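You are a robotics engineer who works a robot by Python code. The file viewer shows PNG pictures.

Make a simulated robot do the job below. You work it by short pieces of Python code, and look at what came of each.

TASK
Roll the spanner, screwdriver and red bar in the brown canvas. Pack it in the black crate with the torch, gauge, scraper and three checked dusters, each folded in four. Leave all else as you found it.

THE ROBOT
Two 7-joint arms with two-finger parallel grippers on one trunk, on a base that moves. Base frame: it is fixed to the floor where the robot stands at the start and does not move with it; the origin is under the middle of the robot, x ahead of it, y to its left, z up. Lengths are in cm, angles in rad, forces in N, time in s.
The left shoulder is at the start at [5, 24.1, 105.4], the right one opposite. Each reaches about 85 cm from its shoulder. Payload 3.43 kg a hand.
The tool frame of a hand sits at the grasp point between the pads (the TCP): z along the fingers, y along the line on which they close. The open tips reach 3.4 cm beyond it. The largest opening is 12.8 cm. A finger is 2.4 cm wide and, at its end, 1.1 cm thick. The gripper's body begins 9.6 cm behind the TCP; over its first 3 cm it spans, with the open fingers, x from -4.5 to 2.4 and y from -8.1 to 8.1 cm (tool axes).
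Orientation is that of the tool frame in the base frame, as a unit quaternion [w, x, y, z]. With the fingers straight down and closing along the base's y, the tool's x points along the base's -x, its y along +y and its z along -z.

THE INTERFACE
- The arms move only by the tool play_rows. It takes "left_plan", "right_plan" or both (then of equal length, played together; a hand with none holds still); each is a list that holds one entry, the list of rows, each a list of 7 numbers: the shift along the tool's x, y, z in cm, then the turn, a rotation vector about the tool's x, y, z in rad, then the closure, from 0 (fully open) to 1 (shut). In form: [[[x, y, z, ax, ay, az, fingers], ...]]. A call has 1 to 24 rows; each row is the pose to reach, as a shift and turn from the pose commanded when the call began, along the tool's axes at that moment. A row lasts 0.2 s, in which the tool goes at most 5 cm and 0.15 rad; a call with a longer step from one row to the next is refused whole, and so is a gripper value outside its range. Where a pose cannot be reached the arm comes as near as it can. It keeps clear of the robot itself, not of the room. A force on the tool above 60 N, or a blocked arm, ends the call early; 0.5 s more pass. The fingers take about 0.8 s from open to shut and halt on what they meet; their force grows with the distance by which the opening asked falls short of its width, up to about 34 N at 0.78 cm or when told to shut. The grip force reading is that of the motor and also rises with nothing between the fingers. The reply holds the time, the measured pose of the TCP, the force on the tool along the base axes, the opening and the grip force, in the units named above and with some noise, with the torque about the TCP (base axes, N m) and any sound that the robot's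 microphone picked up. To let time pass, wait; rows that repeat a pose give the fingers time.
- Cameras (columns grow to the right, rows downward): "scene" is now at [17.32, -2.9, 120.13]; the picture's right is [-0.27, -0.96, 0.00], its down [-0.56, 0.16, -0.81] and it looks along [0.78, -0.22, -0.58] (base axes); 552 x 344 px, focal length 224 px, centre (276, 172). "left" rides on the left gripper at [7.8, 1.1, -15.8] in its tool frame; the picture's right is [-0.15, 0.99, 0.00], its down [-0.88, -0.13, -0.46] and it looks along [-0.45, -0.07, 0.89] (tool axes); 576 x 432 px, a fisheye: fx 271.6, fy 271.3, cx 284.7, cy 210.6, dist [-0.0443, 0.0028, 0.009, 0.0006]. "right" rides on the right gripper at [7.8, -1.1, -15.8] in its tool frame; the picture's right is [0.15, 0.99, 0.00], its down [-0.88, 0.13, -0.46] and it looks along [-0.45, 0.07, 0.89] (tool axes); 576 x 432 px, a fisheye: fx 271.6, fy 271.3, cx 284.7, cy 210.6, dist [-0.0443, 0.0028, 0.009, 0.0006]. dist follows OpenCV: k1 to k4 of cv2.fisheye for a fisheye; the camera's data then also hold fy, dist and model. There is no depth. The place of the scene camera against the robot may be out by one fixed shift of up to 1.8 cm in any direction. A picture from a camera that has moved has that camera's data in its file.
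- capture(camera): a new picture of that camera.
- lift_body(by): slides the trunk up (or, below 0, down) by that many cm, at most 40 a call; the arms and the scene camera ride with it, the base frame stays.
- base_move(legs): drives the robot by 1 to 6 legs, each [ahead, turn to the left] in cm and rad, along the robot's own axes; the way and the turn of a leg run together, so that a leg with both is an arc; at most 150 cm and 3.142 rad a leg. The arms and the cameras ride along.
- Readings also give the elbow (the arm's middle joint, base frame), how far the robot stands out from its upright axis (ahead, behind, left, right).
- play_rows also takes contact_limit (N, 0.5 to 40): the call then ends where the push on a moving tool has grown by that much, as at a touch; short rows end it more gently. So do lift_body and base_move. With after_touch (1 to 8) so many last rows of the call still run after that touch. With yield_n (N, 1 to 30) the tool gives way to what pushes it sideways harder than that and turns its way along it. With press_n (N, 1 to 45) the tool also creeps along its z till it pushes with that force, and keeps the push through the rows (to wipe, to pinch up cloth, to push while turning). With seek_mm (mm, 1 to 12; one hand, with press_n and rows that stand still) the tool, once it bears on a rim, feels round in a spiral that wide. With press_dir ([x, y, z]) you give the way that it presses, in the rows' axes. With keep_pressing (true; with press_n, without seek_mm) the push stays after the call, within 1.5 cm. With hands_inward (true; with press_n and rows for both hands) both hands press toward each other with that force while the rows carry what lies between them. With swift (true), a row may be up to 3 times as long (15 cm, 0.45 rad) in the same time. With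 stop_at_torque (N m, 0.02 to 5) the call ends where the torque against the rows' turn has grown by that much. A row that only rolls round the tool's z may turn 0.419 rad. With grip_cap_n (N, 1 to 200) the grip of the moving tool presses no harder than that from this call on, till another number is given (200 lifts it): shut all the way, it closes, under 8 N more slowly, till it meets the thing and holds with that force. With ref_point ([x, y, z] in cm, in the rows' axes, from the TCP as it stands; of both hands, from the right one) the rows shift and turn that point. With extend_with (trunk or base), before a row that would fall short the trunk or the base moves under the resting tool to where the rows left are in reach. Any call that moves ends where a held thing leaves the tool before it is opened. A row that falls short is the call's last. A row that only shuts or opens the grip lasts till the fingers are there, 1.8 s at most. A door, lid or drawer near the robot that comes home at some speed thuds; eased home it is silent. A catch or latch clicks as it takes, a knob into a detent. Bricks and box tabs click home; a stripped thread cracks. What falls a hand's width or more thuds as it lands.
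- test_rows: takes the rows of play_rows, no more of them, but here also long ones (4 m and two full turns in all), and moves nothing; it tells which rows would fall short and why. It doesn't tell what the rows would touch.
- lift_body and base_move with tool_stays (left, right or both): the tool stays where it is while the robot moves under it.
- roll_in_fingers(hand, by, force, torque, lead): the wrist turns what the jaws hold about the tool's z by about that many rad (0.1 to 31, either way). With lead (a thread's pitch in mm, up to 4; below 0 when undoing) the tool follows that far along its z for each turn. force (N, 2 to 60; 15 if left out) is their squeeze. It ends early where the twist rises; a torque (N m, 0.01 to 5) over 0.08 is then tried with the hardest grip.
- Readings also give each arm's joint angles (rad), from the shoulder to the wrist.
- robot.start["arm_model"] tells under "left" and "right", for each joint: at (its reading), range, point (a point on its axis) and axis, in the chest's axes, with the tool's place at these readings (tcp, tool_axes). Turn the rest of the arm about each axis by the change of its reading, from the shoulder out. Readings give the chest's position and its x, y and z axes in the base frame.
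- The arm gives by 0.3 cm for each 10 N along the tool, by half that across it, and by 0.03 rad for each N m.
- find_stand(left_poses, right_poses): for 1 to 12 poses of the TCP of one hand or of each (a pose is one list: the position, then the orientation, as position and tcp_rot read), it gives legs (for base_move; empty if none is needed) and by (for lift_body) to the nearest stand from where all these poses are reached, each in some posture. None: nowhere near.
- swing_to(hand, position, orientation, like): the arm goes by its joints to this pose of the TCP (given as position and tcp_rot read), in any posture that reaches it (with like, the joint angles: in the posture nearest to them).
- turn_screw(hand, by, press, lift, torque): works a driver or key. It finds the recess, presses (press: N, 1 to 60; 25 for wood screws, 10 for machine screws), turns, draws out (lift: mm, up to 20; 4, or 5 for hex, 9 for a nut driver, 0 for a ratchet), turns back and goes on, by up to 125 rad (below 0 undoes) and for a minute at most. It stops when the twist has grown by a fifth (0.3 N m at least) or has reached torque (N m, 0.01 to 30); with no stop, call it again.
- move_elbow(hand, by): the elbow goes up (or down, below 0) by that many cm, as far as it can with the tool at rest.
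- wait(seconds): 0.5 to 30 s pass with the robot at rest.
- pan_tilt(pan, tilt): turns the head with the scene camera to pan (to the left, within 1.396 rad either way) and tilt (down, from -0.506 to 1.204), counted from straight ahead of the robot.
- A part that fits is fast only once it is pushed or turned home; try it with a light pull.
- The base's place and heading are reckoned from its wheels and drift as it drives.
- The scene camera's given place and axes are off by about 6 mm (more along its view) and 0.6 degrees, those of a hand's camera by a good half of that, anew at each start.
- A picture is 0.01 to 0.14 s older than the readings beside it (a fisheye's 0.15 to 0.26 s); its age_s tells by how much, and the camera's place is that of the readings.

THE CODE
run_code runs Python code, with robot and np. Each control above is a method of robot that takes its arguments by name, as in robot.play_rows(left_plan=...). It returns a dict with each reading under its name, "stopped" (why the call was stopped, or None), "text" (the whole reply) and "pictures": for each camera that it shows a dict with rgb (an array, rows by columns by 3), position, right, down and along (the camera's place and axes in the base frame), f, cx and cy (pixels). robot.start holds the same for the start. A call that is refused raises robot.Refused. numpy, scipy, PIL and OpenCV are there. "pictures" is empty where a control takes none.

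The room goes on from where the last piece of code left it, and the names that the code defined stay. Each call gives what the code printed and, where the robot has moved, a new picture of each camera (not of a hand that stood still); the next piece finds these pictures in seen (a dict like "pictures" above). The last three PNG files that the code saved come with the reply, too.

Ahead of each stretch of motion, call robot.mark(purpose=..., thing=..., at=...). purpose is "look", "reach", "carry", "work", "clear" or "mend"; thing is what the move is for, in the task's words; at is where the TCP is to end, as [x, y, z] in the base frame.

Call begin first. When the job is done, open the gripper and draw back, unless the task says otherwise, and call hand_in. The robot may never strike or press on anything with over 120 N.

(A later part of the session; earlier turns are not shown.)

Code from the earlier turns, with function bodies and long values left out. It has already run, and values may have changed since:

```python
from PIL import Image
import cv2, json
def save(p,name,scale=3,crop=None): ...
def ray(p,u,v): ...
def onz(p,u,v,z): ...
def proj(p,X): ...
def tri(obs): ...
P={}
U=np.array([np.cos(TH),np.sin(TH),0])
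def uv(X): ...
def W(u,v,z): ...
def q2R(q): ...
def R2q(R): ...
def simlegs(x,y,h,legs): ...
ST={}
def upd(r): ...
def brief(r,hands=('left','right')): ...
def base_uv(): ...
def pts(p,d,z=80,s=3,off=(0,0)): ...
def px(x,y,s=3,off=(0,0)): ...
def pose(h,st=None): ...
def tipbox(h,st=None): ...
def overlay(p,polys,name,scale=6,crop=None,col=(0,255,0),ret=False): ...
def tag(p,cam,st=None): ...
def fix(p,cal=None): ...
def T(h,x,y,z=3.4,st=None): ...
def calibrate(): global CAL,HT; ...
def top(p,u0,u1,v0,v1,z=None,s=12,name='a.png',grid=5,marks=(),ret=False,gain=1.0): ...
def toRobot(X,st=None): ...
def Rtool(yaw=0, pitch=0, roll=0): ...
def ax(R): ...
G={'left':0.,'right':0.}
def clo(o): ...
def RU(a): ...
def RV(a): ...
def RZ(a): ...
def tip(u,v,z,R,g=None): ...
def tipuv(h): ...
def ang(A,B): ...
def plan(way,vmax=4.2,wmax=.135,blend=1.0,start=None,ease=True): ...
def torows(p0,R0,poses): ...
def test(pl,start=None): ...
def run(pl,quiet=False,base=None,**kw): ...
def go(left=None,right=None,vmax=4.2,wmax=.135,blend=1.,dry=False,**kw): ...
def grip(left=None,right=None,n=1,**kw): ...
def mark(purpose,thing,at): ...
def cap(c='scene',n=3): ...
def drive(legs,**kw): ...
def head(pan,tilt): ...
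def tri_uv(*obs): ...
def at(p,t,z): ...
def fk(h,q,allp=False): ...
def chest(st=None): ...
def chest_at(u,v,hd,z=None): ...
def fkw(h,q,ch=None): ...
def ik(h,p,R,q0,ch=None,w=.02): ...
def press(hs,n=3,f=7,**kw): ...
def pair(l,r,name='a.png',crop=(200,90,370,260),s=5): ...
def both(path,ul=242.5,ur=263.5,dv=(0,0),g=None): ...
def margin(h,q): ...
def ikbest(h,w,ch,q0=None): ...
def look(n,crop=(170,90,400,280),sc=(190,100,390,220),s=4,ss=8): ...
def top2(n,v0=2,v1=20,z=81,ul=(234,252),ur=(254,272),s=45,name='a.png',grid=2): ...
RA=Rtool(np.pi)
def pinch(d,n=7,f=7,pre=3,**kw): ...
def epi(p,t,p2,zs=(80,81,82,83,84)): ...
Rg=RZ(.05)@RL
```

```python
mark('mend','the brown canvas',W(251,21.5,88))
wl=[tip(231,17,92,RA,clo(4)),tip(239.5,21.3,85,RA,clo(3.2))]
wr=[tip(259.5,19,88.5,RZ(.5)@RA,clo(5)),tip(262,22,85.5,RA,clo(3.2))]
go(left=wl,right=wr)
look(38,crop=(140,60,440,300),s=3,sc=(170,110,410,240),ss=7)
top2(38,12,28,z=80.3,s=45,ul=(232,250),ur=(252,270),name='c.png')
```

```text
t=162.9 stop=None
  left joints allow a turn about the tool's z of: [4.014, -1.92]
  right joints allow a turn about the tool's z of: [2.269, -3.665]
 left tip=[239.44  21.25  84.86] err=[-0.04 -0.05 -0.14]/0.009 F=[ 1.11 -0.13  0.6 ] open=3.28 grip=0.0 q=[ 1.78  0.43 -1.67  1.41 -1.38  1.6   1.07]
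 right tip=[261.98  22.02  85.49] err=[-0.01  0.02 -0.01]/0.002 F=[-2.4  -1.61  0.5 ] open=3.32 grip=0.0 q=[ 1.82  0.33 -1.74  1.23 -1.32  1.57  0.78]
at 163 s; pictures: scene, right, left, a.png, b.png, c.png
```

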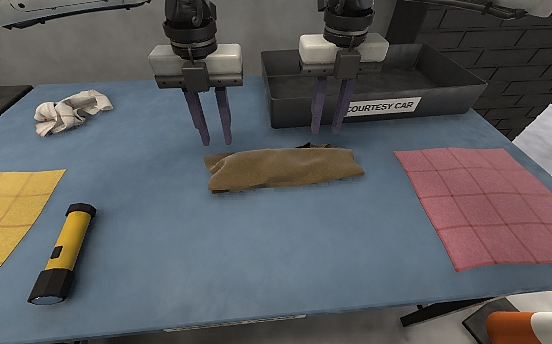

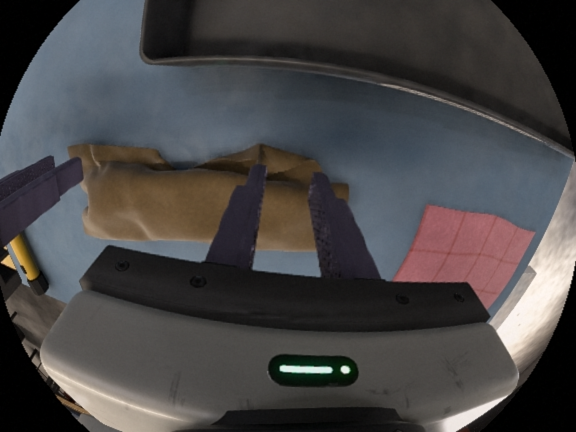

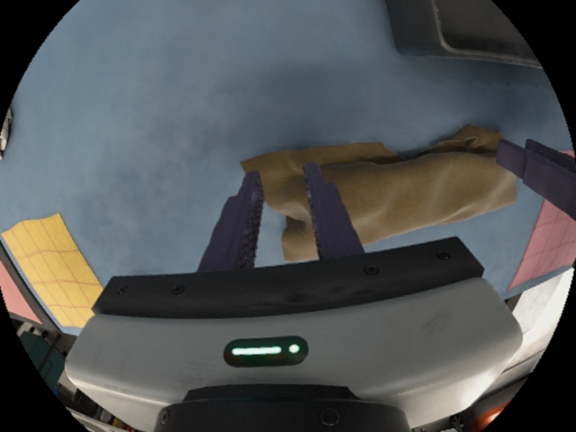

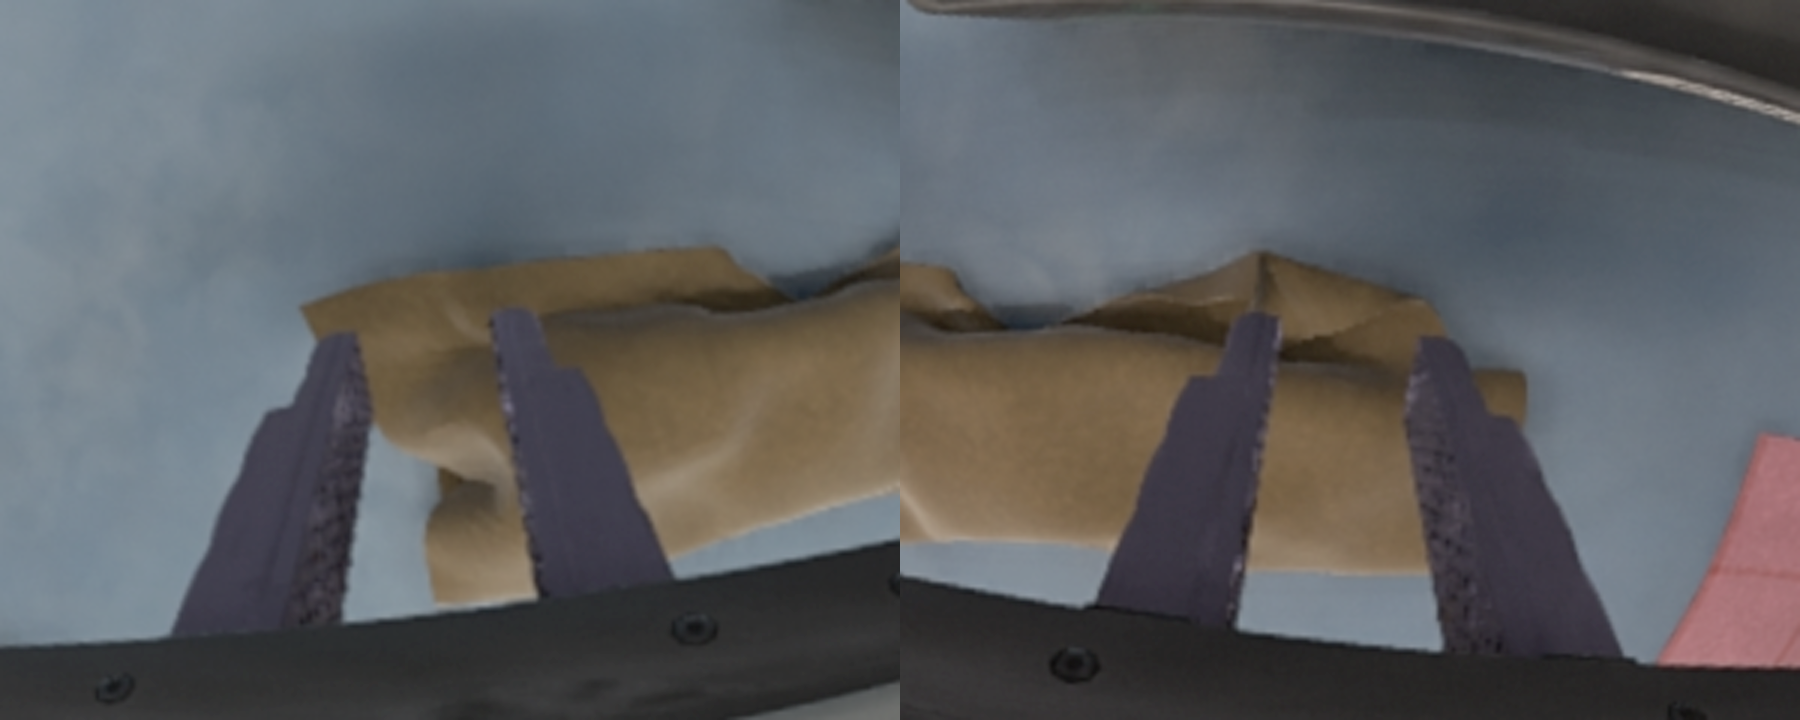

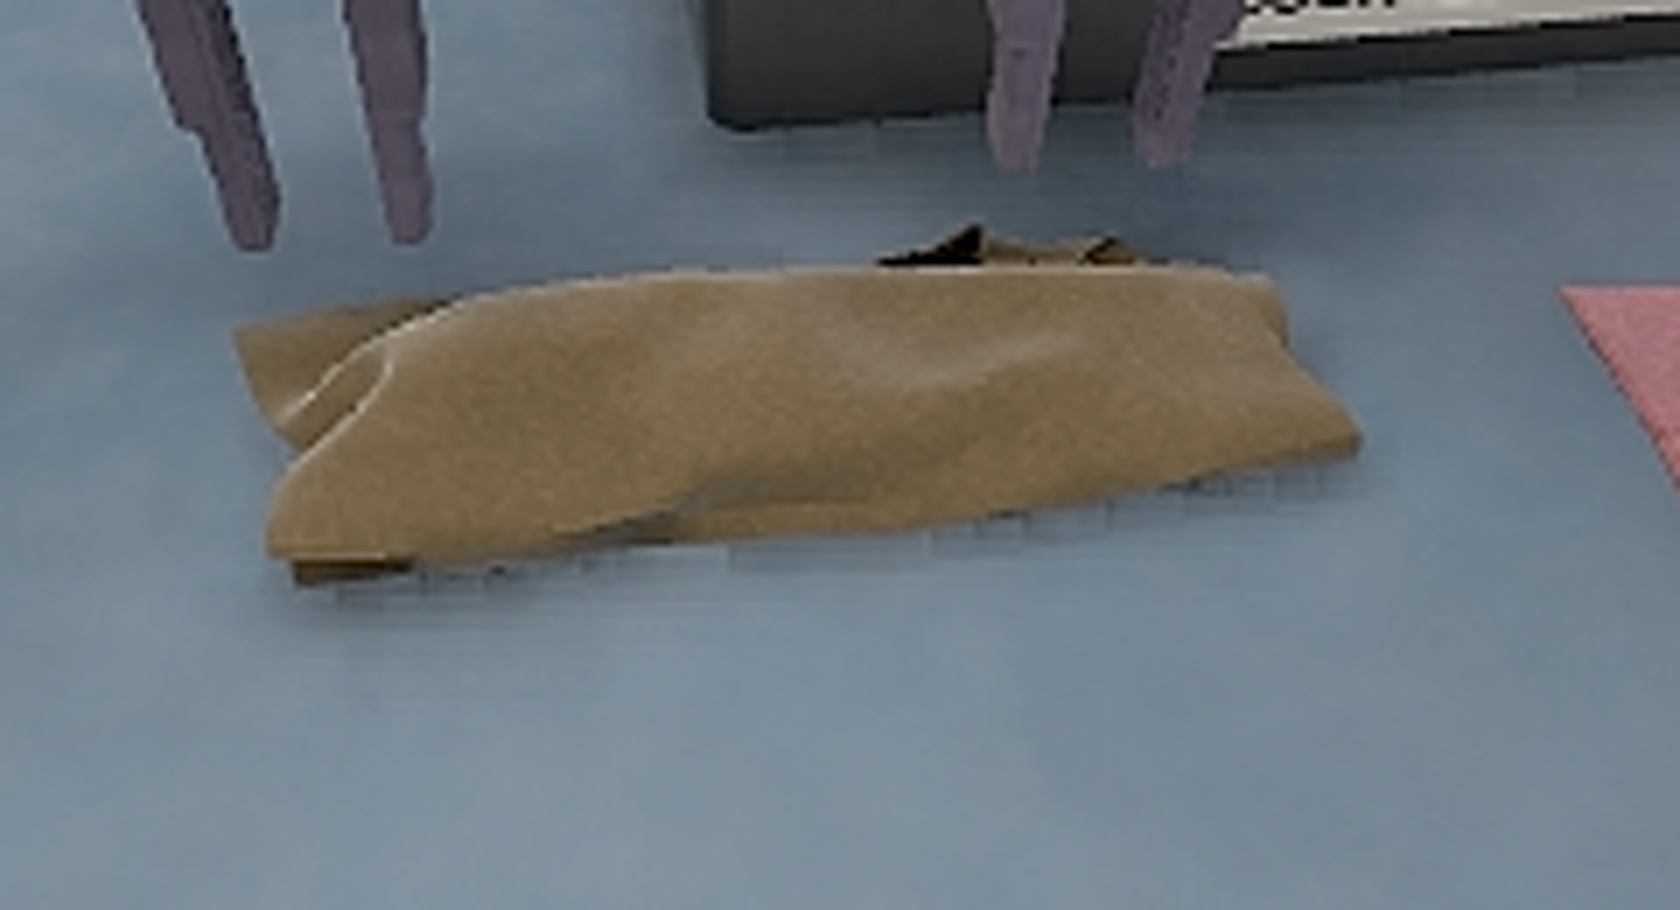

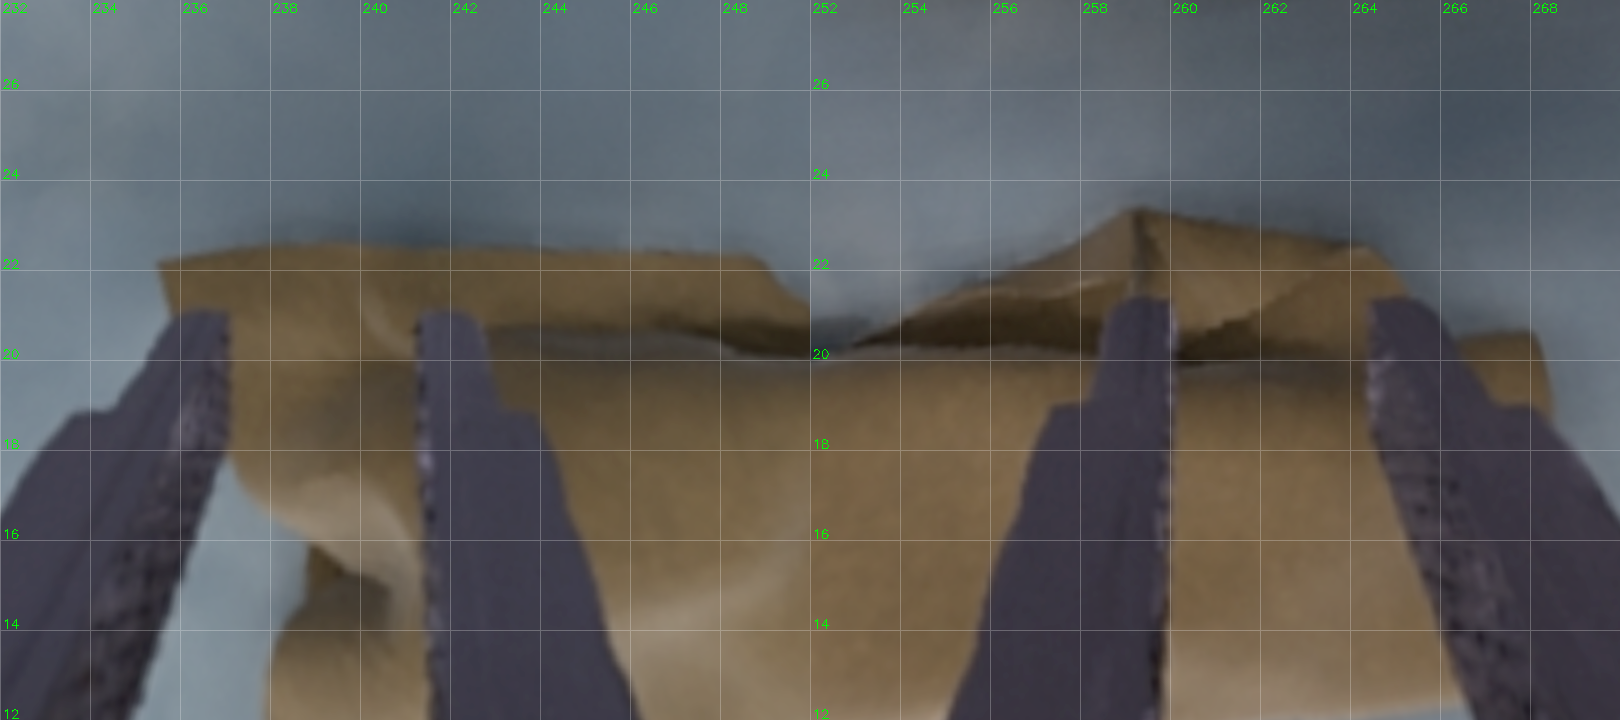

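```python
go(left=[tip(239.6,22.2,82,RA),tip(239.6,22.2,80.4,RA)],right=[tip(261.6,22.6,82.5,RA),tip(261.6,22.5,80.55,RA)],vmax=2,blend=.5)
pinch({'left':1.0*U,'right':-.5*U},grip_cap_n=30)
go(left=[tip(240.8,21,84,RU(.05)@RA),tip(241.3,16,89,RU(.15)@RA),tip(241.6,9,90.5,RU(.3)@RA)],right=[tip(261.3,21.5,84,RU(.05)@RA),tip(261.8,17,89.5,RU(.15)@RA),tip(262.1,10,91,RU(.3)@RA)],vmax=2.2)
look(39,crop=(120,0,460,300),s=2.6,sc=(170,110,410,240),ss=7)
```

```text
t=164.7 stop=None
  left joints allow a turn about the tool's z of: [4.014, -1.92]
  right joints allow a turn about the tool's z of: [2.269, -3.665]
 left tip=[239.59  22.23  80.35] err=[-0.03  0.04 -0.05]/0.006 F=[-0.17  0.47  1.  ] open=3.20 grip=0.1 q=[ 1.7   0.42 -1.7   1.38 -1.44  1.52  1.04]
 right tip=[261.59  22.53  80.56] err=[-0.02  0.03  0.01]/0.005 F=[-5.49 -0.71  0.9 ] open=3.20 grip=0.1 q=[ 1.74  0.31 -1.77  1.22 -1.37  1.49  0.78]
t=167.4 stop=None
  left_mean force: [-0.92, 0.25, 7.55]
  right_mean force: [-1.93, 1.43, 6.93]
  left joints allow a turn about the tool's z of: [4.014, -1.92]
  right joints allow a turn about the tool's z of: [2.269, -3.665]
 left tip=[240.55  22.17  80.18] err=[-0.02 -0.07 -0.17]/0.006 F=[-0.17  0.47  7.2 ] open=0.20 grip=33.8 q=[ 1.7   0.4  -1.7   1.37 -1.44  1.51  1.06]
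 right tip=[261.17  22.55  80.26] err=[ 0.08 -0.01 -0.3 ]/0.011 F=[-2.27  0.99  7.5 ] open=0.28 grip=33.4 q=[ 1.73  0.31 -1.77  1.23 -1.38  1.48  0.8 ]
t=170.1 stop=None
  left joints allow a turn about the tool's z of: [4.712, -1.222]
  right joints allow a turn about the tool's z of: [1.745, -4.189]
 left tip=[241.67   9.07  90.26] err=[ 0.06  0.09 -0.23]/0.008 F=[ 0.05 -0.73  0.3 ] open=0.16 grip=33.9 q=[ 1.97  0.52 -1.58  2.11 -1.48  1.58  1.68]
 right tip=[262.1   10.06  90.76] err=[-0.    0.11 -0.23]/0.015 F=[-0.26  1.61  0.  ] open=0.28 grip=33.6 q=[ 2.03  0.67 -1.68  2.07 -1.45  1.48  1.3 ]
at 170 s; pictures: scene, right, left, a.png, b.png
```

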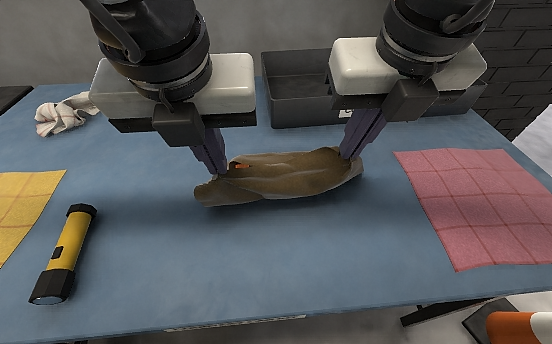

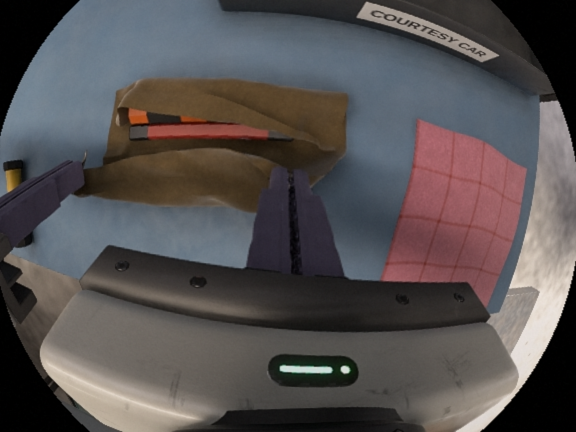

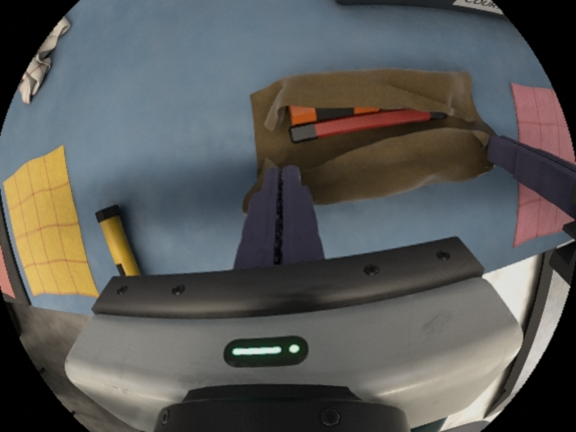

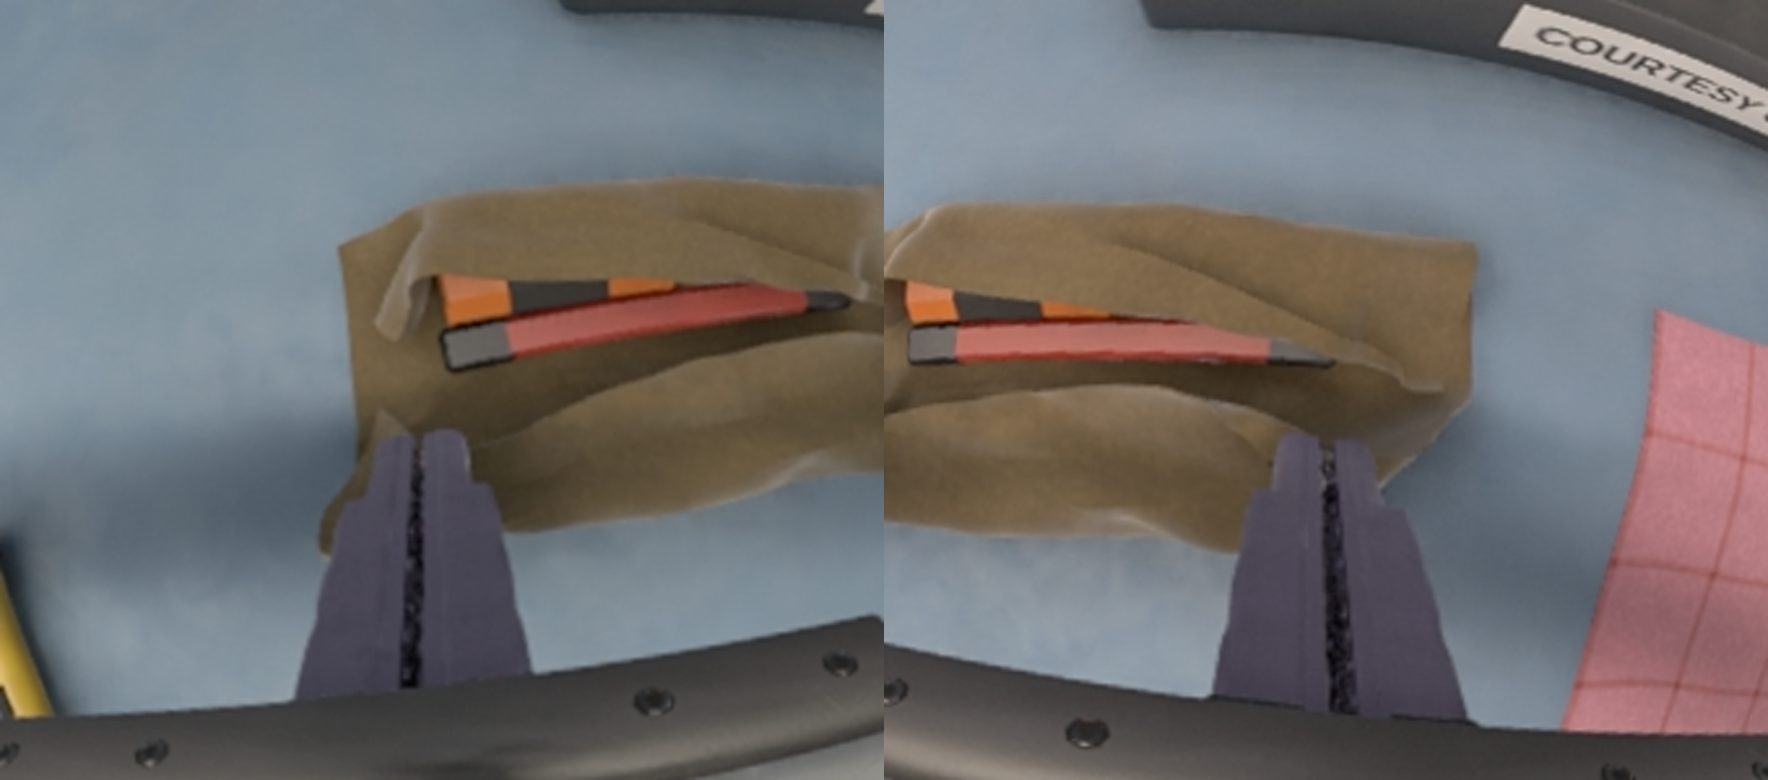

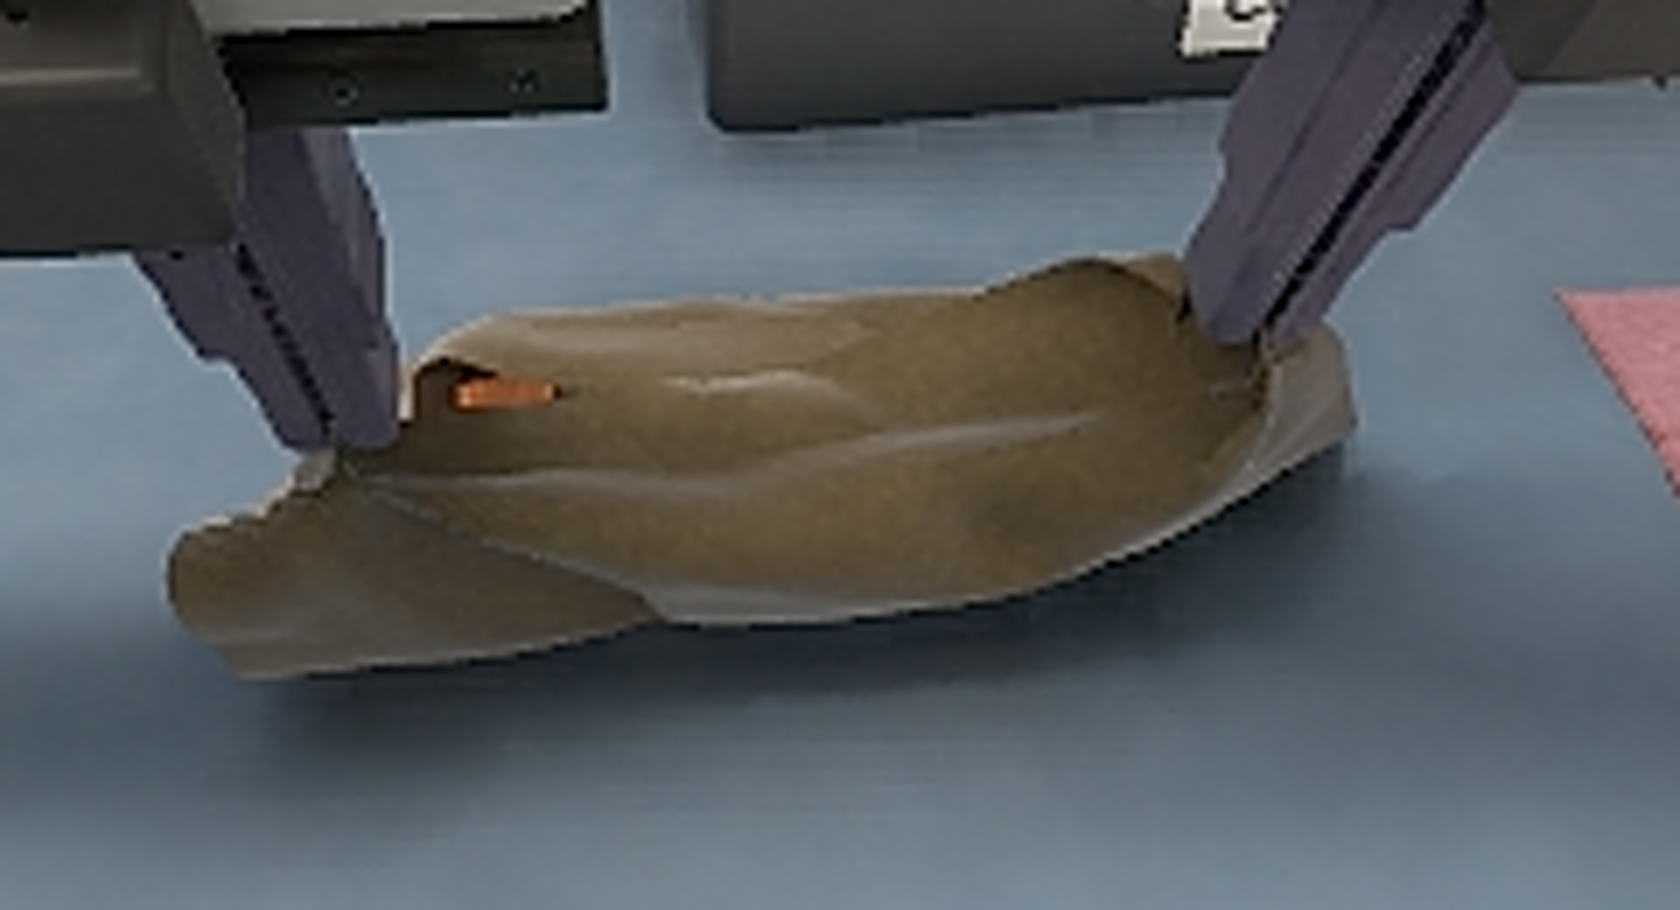

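```python
drive([[-14,0]],tool_stays='both')
wl=[tip(241.4,3.5,87,RU(.55)@RA),tip(241.2,-1,83,RU(.8)@RA),tip(241,-5,81.5,RU(.9)@RA)]
wr=[tip(262.3,4.5,87,RU(.55)@RA),tip(262.3,0,83,RU(.8)@RA),tip(262.2,-4,81.5,RU(.9)@RA)]
r=go(left=wl,right=wr,dry=True)
if 'every row' in r['text']:
    go(left=wl,right=wr,vmax=1.8,wmax=.1)
    look(40,crop=(120,0,460,300),s=2.6,sc=(150,90,410,240),ss=6)
```

```text
t=173.9 stop=None
base [245.02 -45.3    1.48] [60.0, 28.0, 41.0, 43.0]
7 rows; right hand would fall short: row 6, 7 (row 6: joint 4 at its end (1 is at the shoulder); short by 1.8 cm and 0.052 rad; the last pose is in reach with the trunk moved by 10.0 cm; with extend_with the robot looks for a place from which the rows are in reach)
at 174 s; pictures: scene
```

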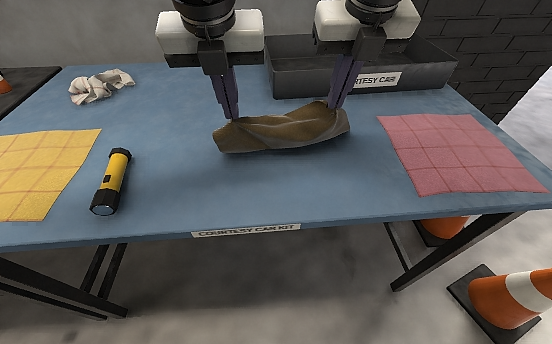

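```python
wl=[tip(241.4,3.5,87,RU(.55)@RA),tip(241.2,-1,83,RU(.75)@RA),tip(241,-5,81.4,RU(.85)@RA)]
wr=[tip(262.3,4.5,87,RU(.5)@RA),tip(262.3,0,83,RU(.65)@RA),tip(262.2,-4,81.4,RU(.68)@RA)]
r=go(left=wl,right=wr,dry=True)
if 'every row' in r['text']:
    go(left=wl,right=wr,vmax=1.8,wmax=.1)
    look(40,crop=(120,0,460,300),s=2.6,sc=(150,90,410,240),ss=6)
```

```text
7 rows; every row is in reach
t=176.9 stop=None
  left joints allow a turn about the tool's z of: [2.967, -0.873]
  right joints allow a turn about the tool's z of: [1.92, -5.236]
 left tip=[241.    -4.99  81.43] err=[-0.    0.01  0.04]/0.005 F=[ 1.37 -1.74  2.1 ] open=0.16 grip=34.1 q=[ 1.83  0.19 -2.    2.46 -2.29  1.77  2.41]
 right tip=[262.18  -4.02  81.44] err=[-0.02 -0.01  0.06]/0.006 F=[-0.71  1.97  0.  ] open=0.28 grip=34.2 q=[ 1.8   0.75 -1.91  2.5  -2.31  1.42  1.77]
at 177 s; pictures: scene, right, left, a.png, b.png
```

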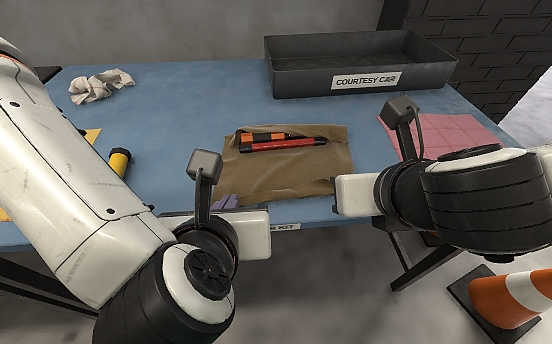

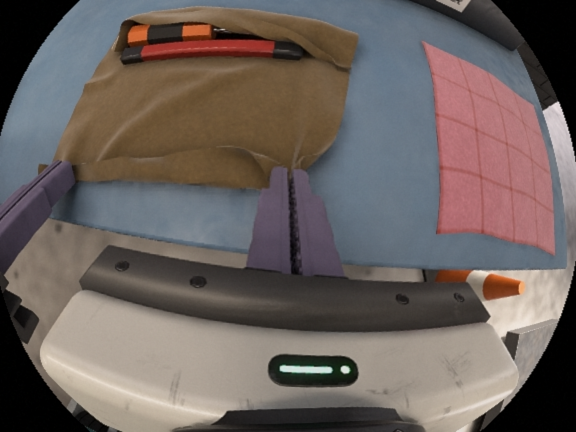

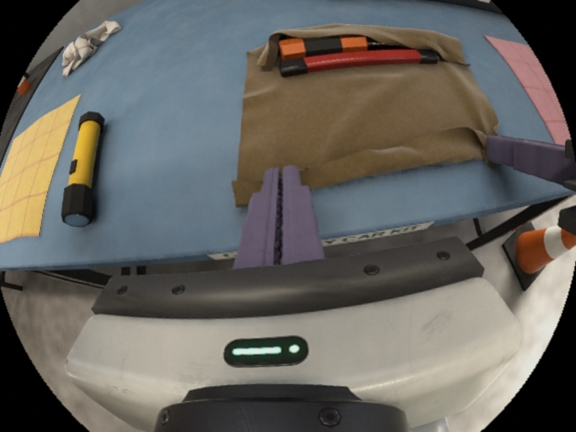

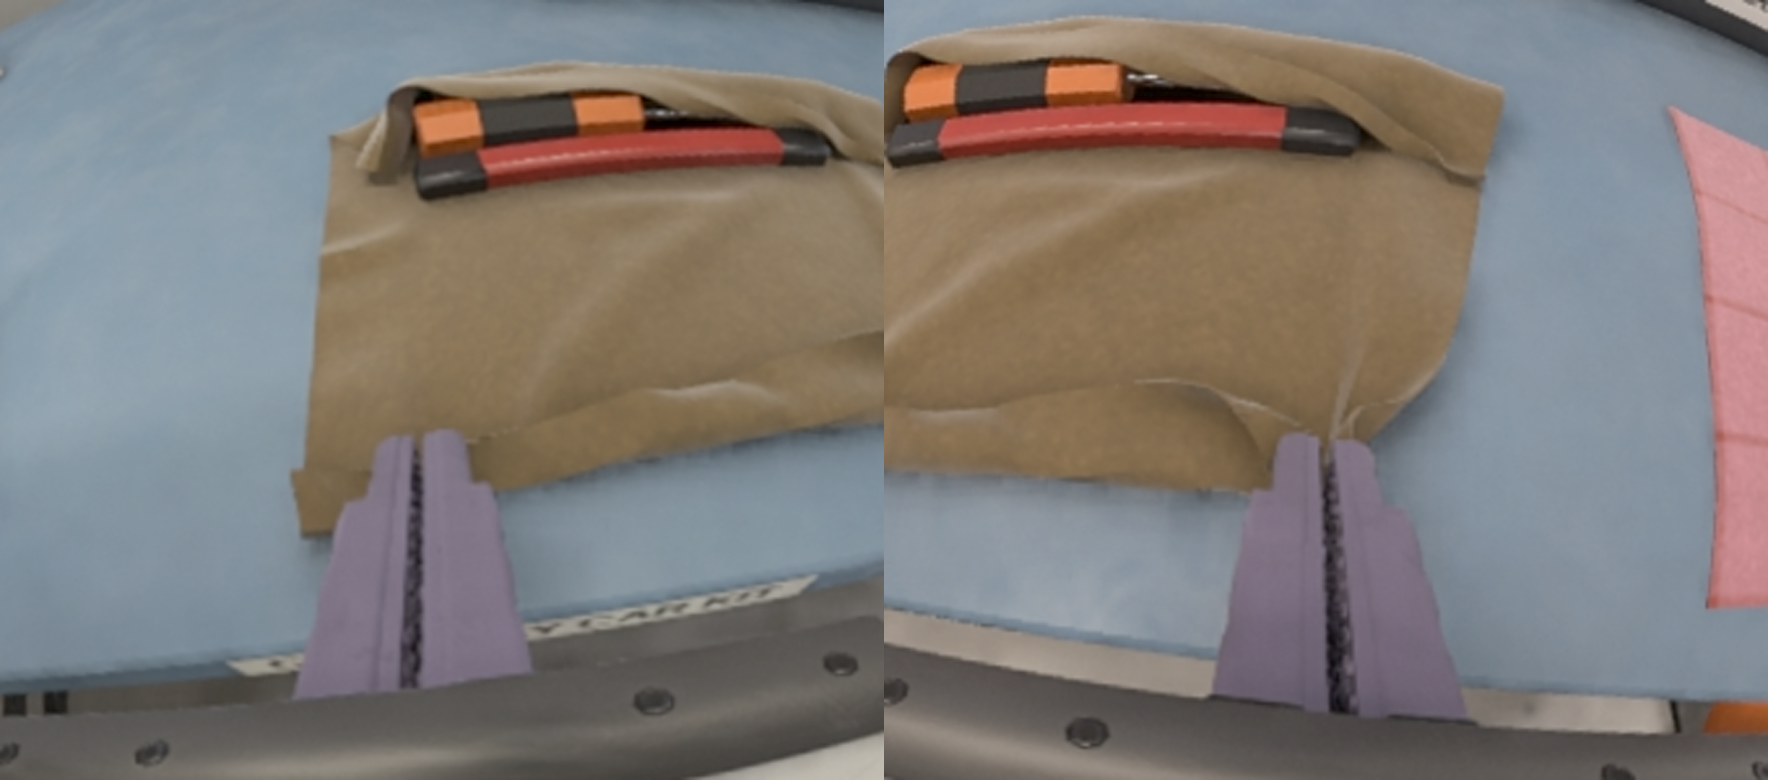

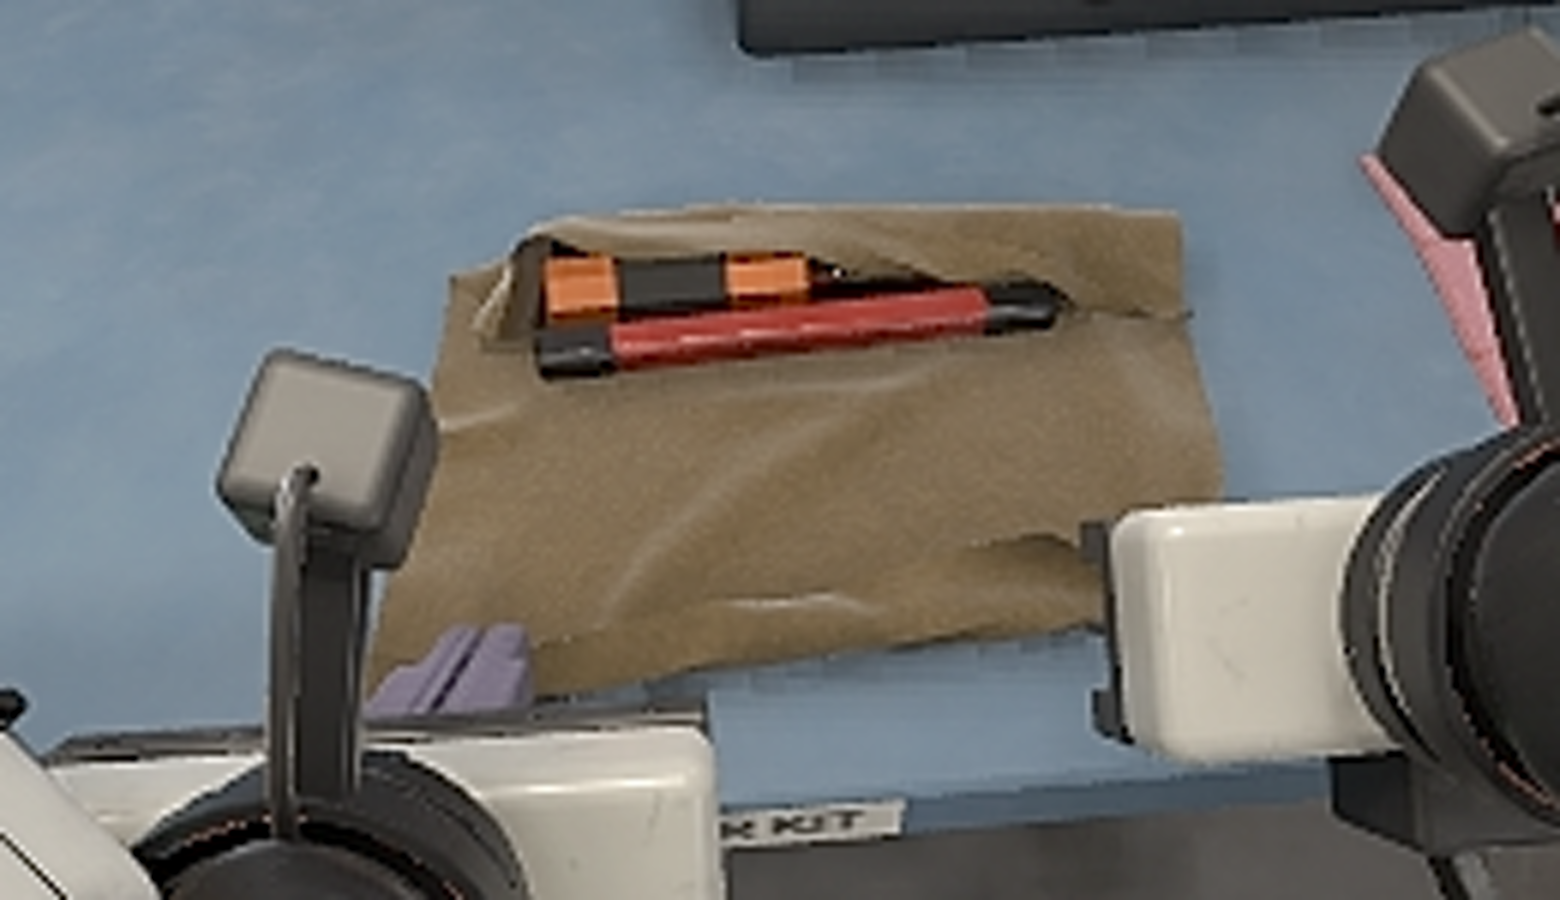

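```python
path=[(-1.5,88,.8),(4,94,.85),(10.5,96.5,.9),(12,103,1.0)]
wl=[tip(241.3,v,z,RU(a)@RA) for v,z,a in path];wr=[tip(262,v+.8,z,RU(a)@RA) for v,z,a in path]
wr[0]=tip(262,-.7,88,RU(.72)@RA)
r=go(left=wl+[tip(241.3,16,116,RU(1.1)@RA)],right=wr+[tip(262,16,116,RU(1.1)@RA)],dry=True)
if 'every row' in r['text']:
    go(left=wl,right=wr,vmax=[2.5,2.5,2,.9],wmax=.1)
    look(41,crop=(120,0,460,300),s=2.6,sc=(150,40,410,240),ss=5)
```

```text
12 rows; every row is in reach
t=181.1 stop=None
  left joints allow a turn about the tool's z of: [4.887, -1.745]
  right joints allow a turn about the tool's z of: [2.443, -4.712]
 left tip=[241.19  11.91 103.  ] err=[-0.11 -0.09 -0.01]/0.003 F=[-0.75 -1.44 -0.1 ] open=0.16 grip=34.4 q=[ 2.14  0.47 -1.75  2.02 -2.08  1.5   1.68]
 right tip=[262.05  12.76 103.01] err=[ 0.05 -0.05 -0.01]/0.006 F=[-1.76  0.75 -1.8 ] open=0.24 grip=34.1 q=[ 2.05  0.69 -1.7   2.03 -2.14  1.28  1.38]
at 182 s; pictures: scene, right, left, a.png, b.png
```

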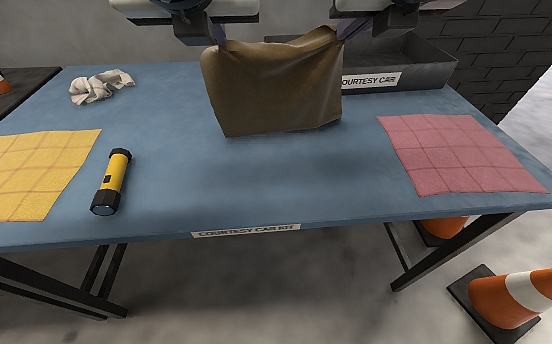

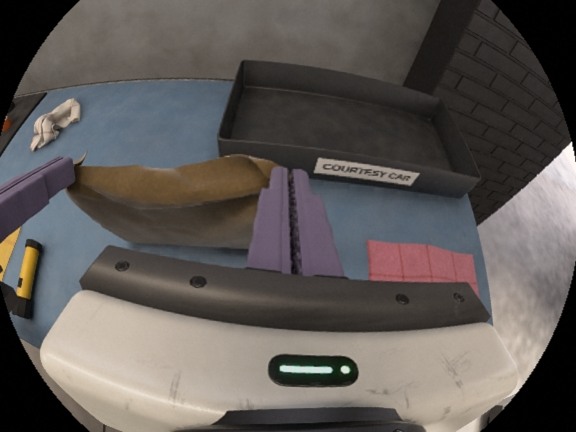

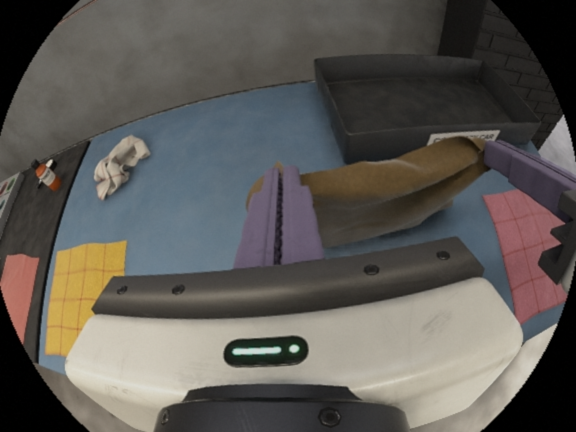

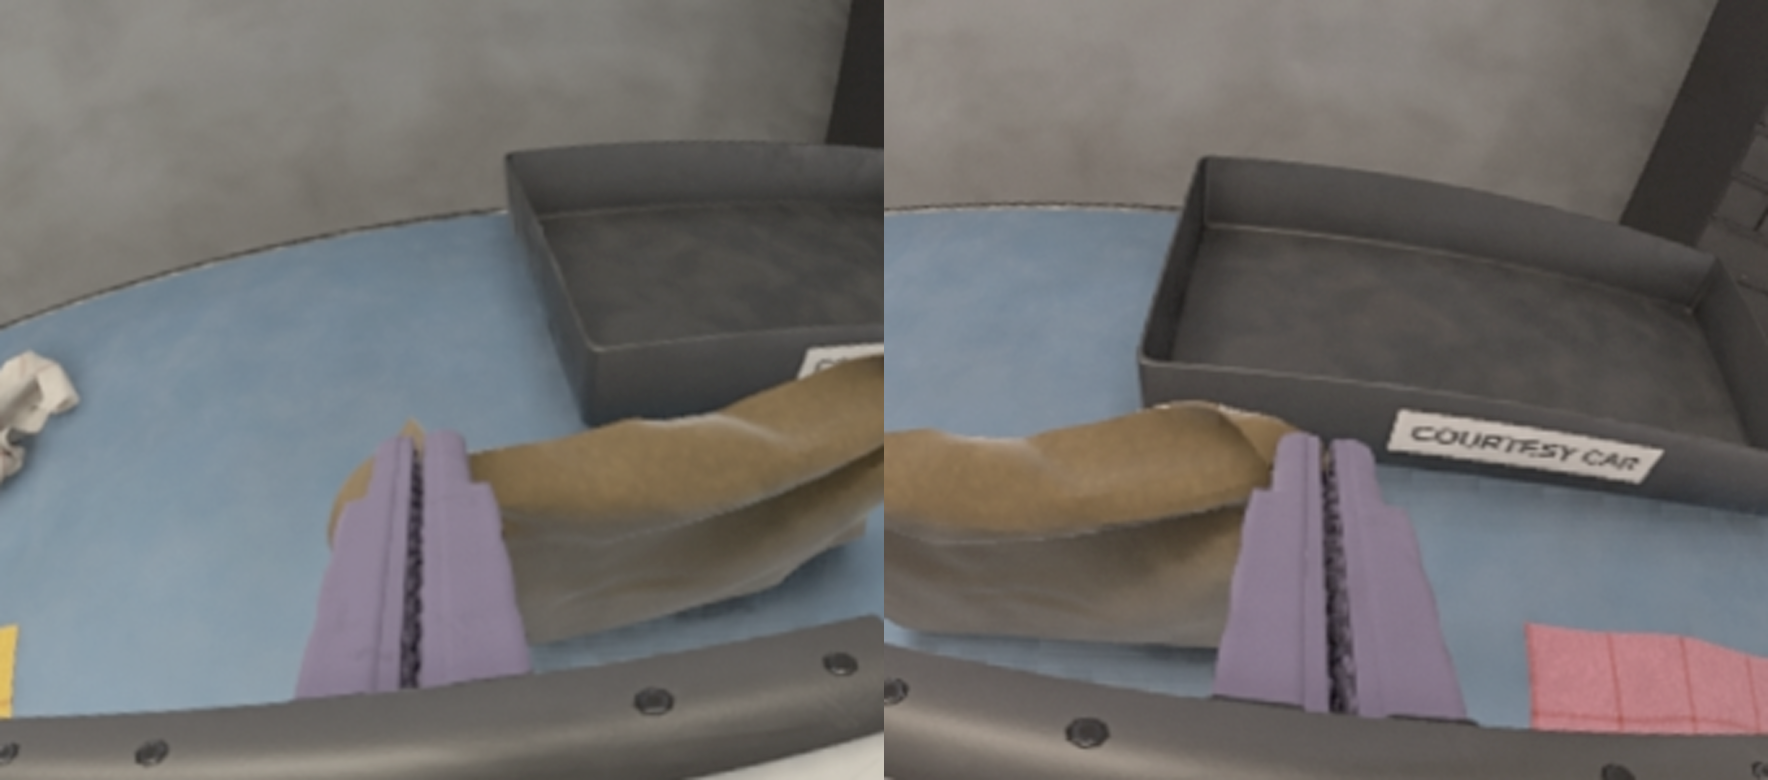

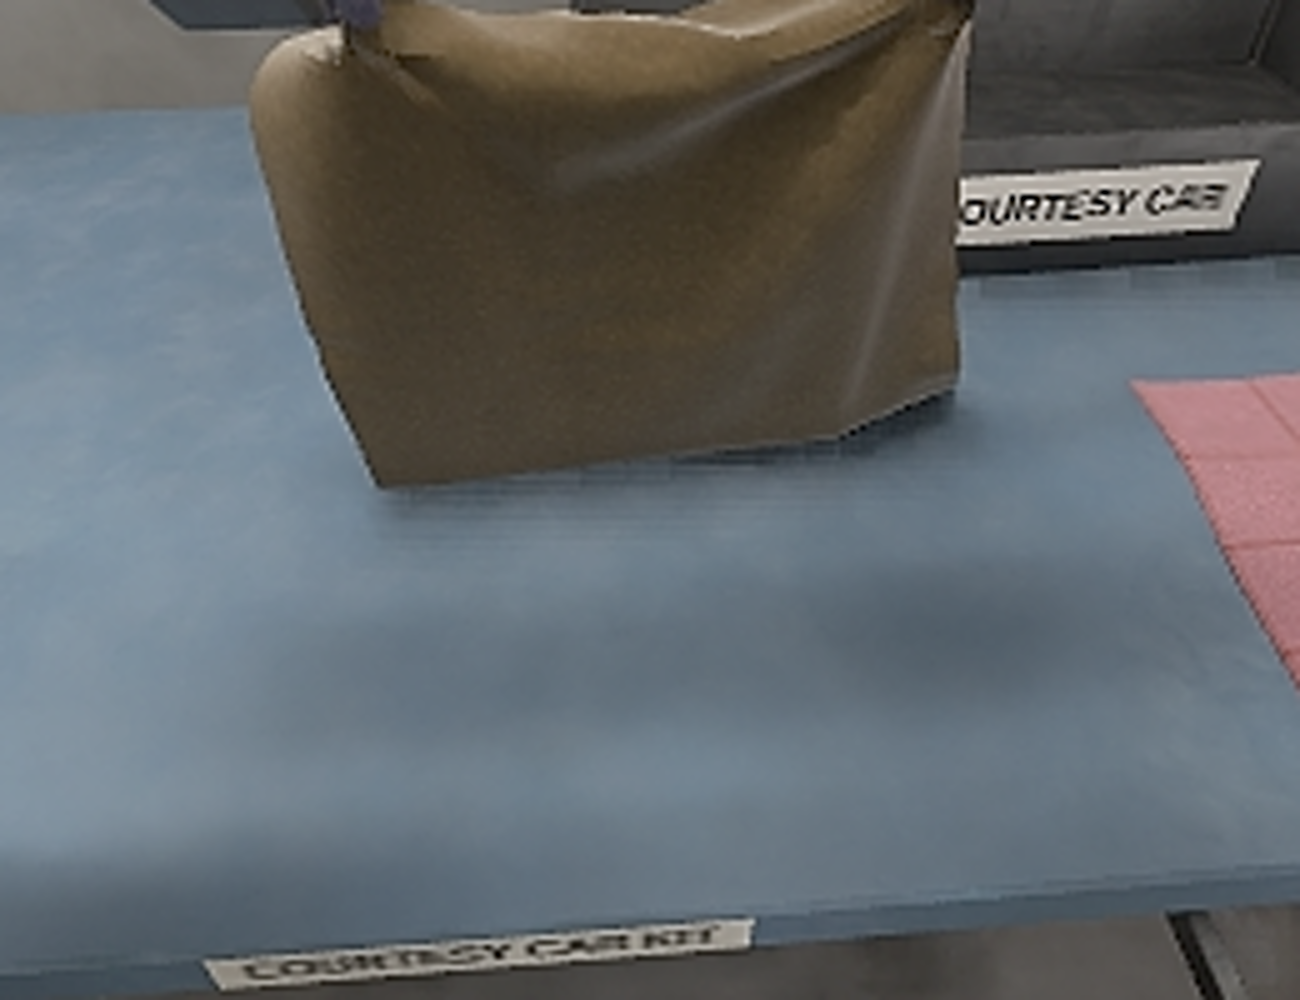

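```python
P['l42']=cap('left');P['r42']=cap('right');P['s42']=cap('scene')
save(P['s42'],'b.png',3)
Image.fromarray(cv2.resize(np.hstack([P['l42']['rgb'],P['r42']['rgb']]),None,fx=1.6,fy=1.6,interpolation=cv2.INTER_CUBIC)).save('a.png')
print(tipuv('left'),tipuv('right'),base_uv(),G)
```

```text
[241.19  11.91 103.  ] [262.05  12.76 103.01] [245.01 -45.31   1.48] {'left': 1.0, 'right': 1.0}
at 182 s; pictures: b.png, a.png
```

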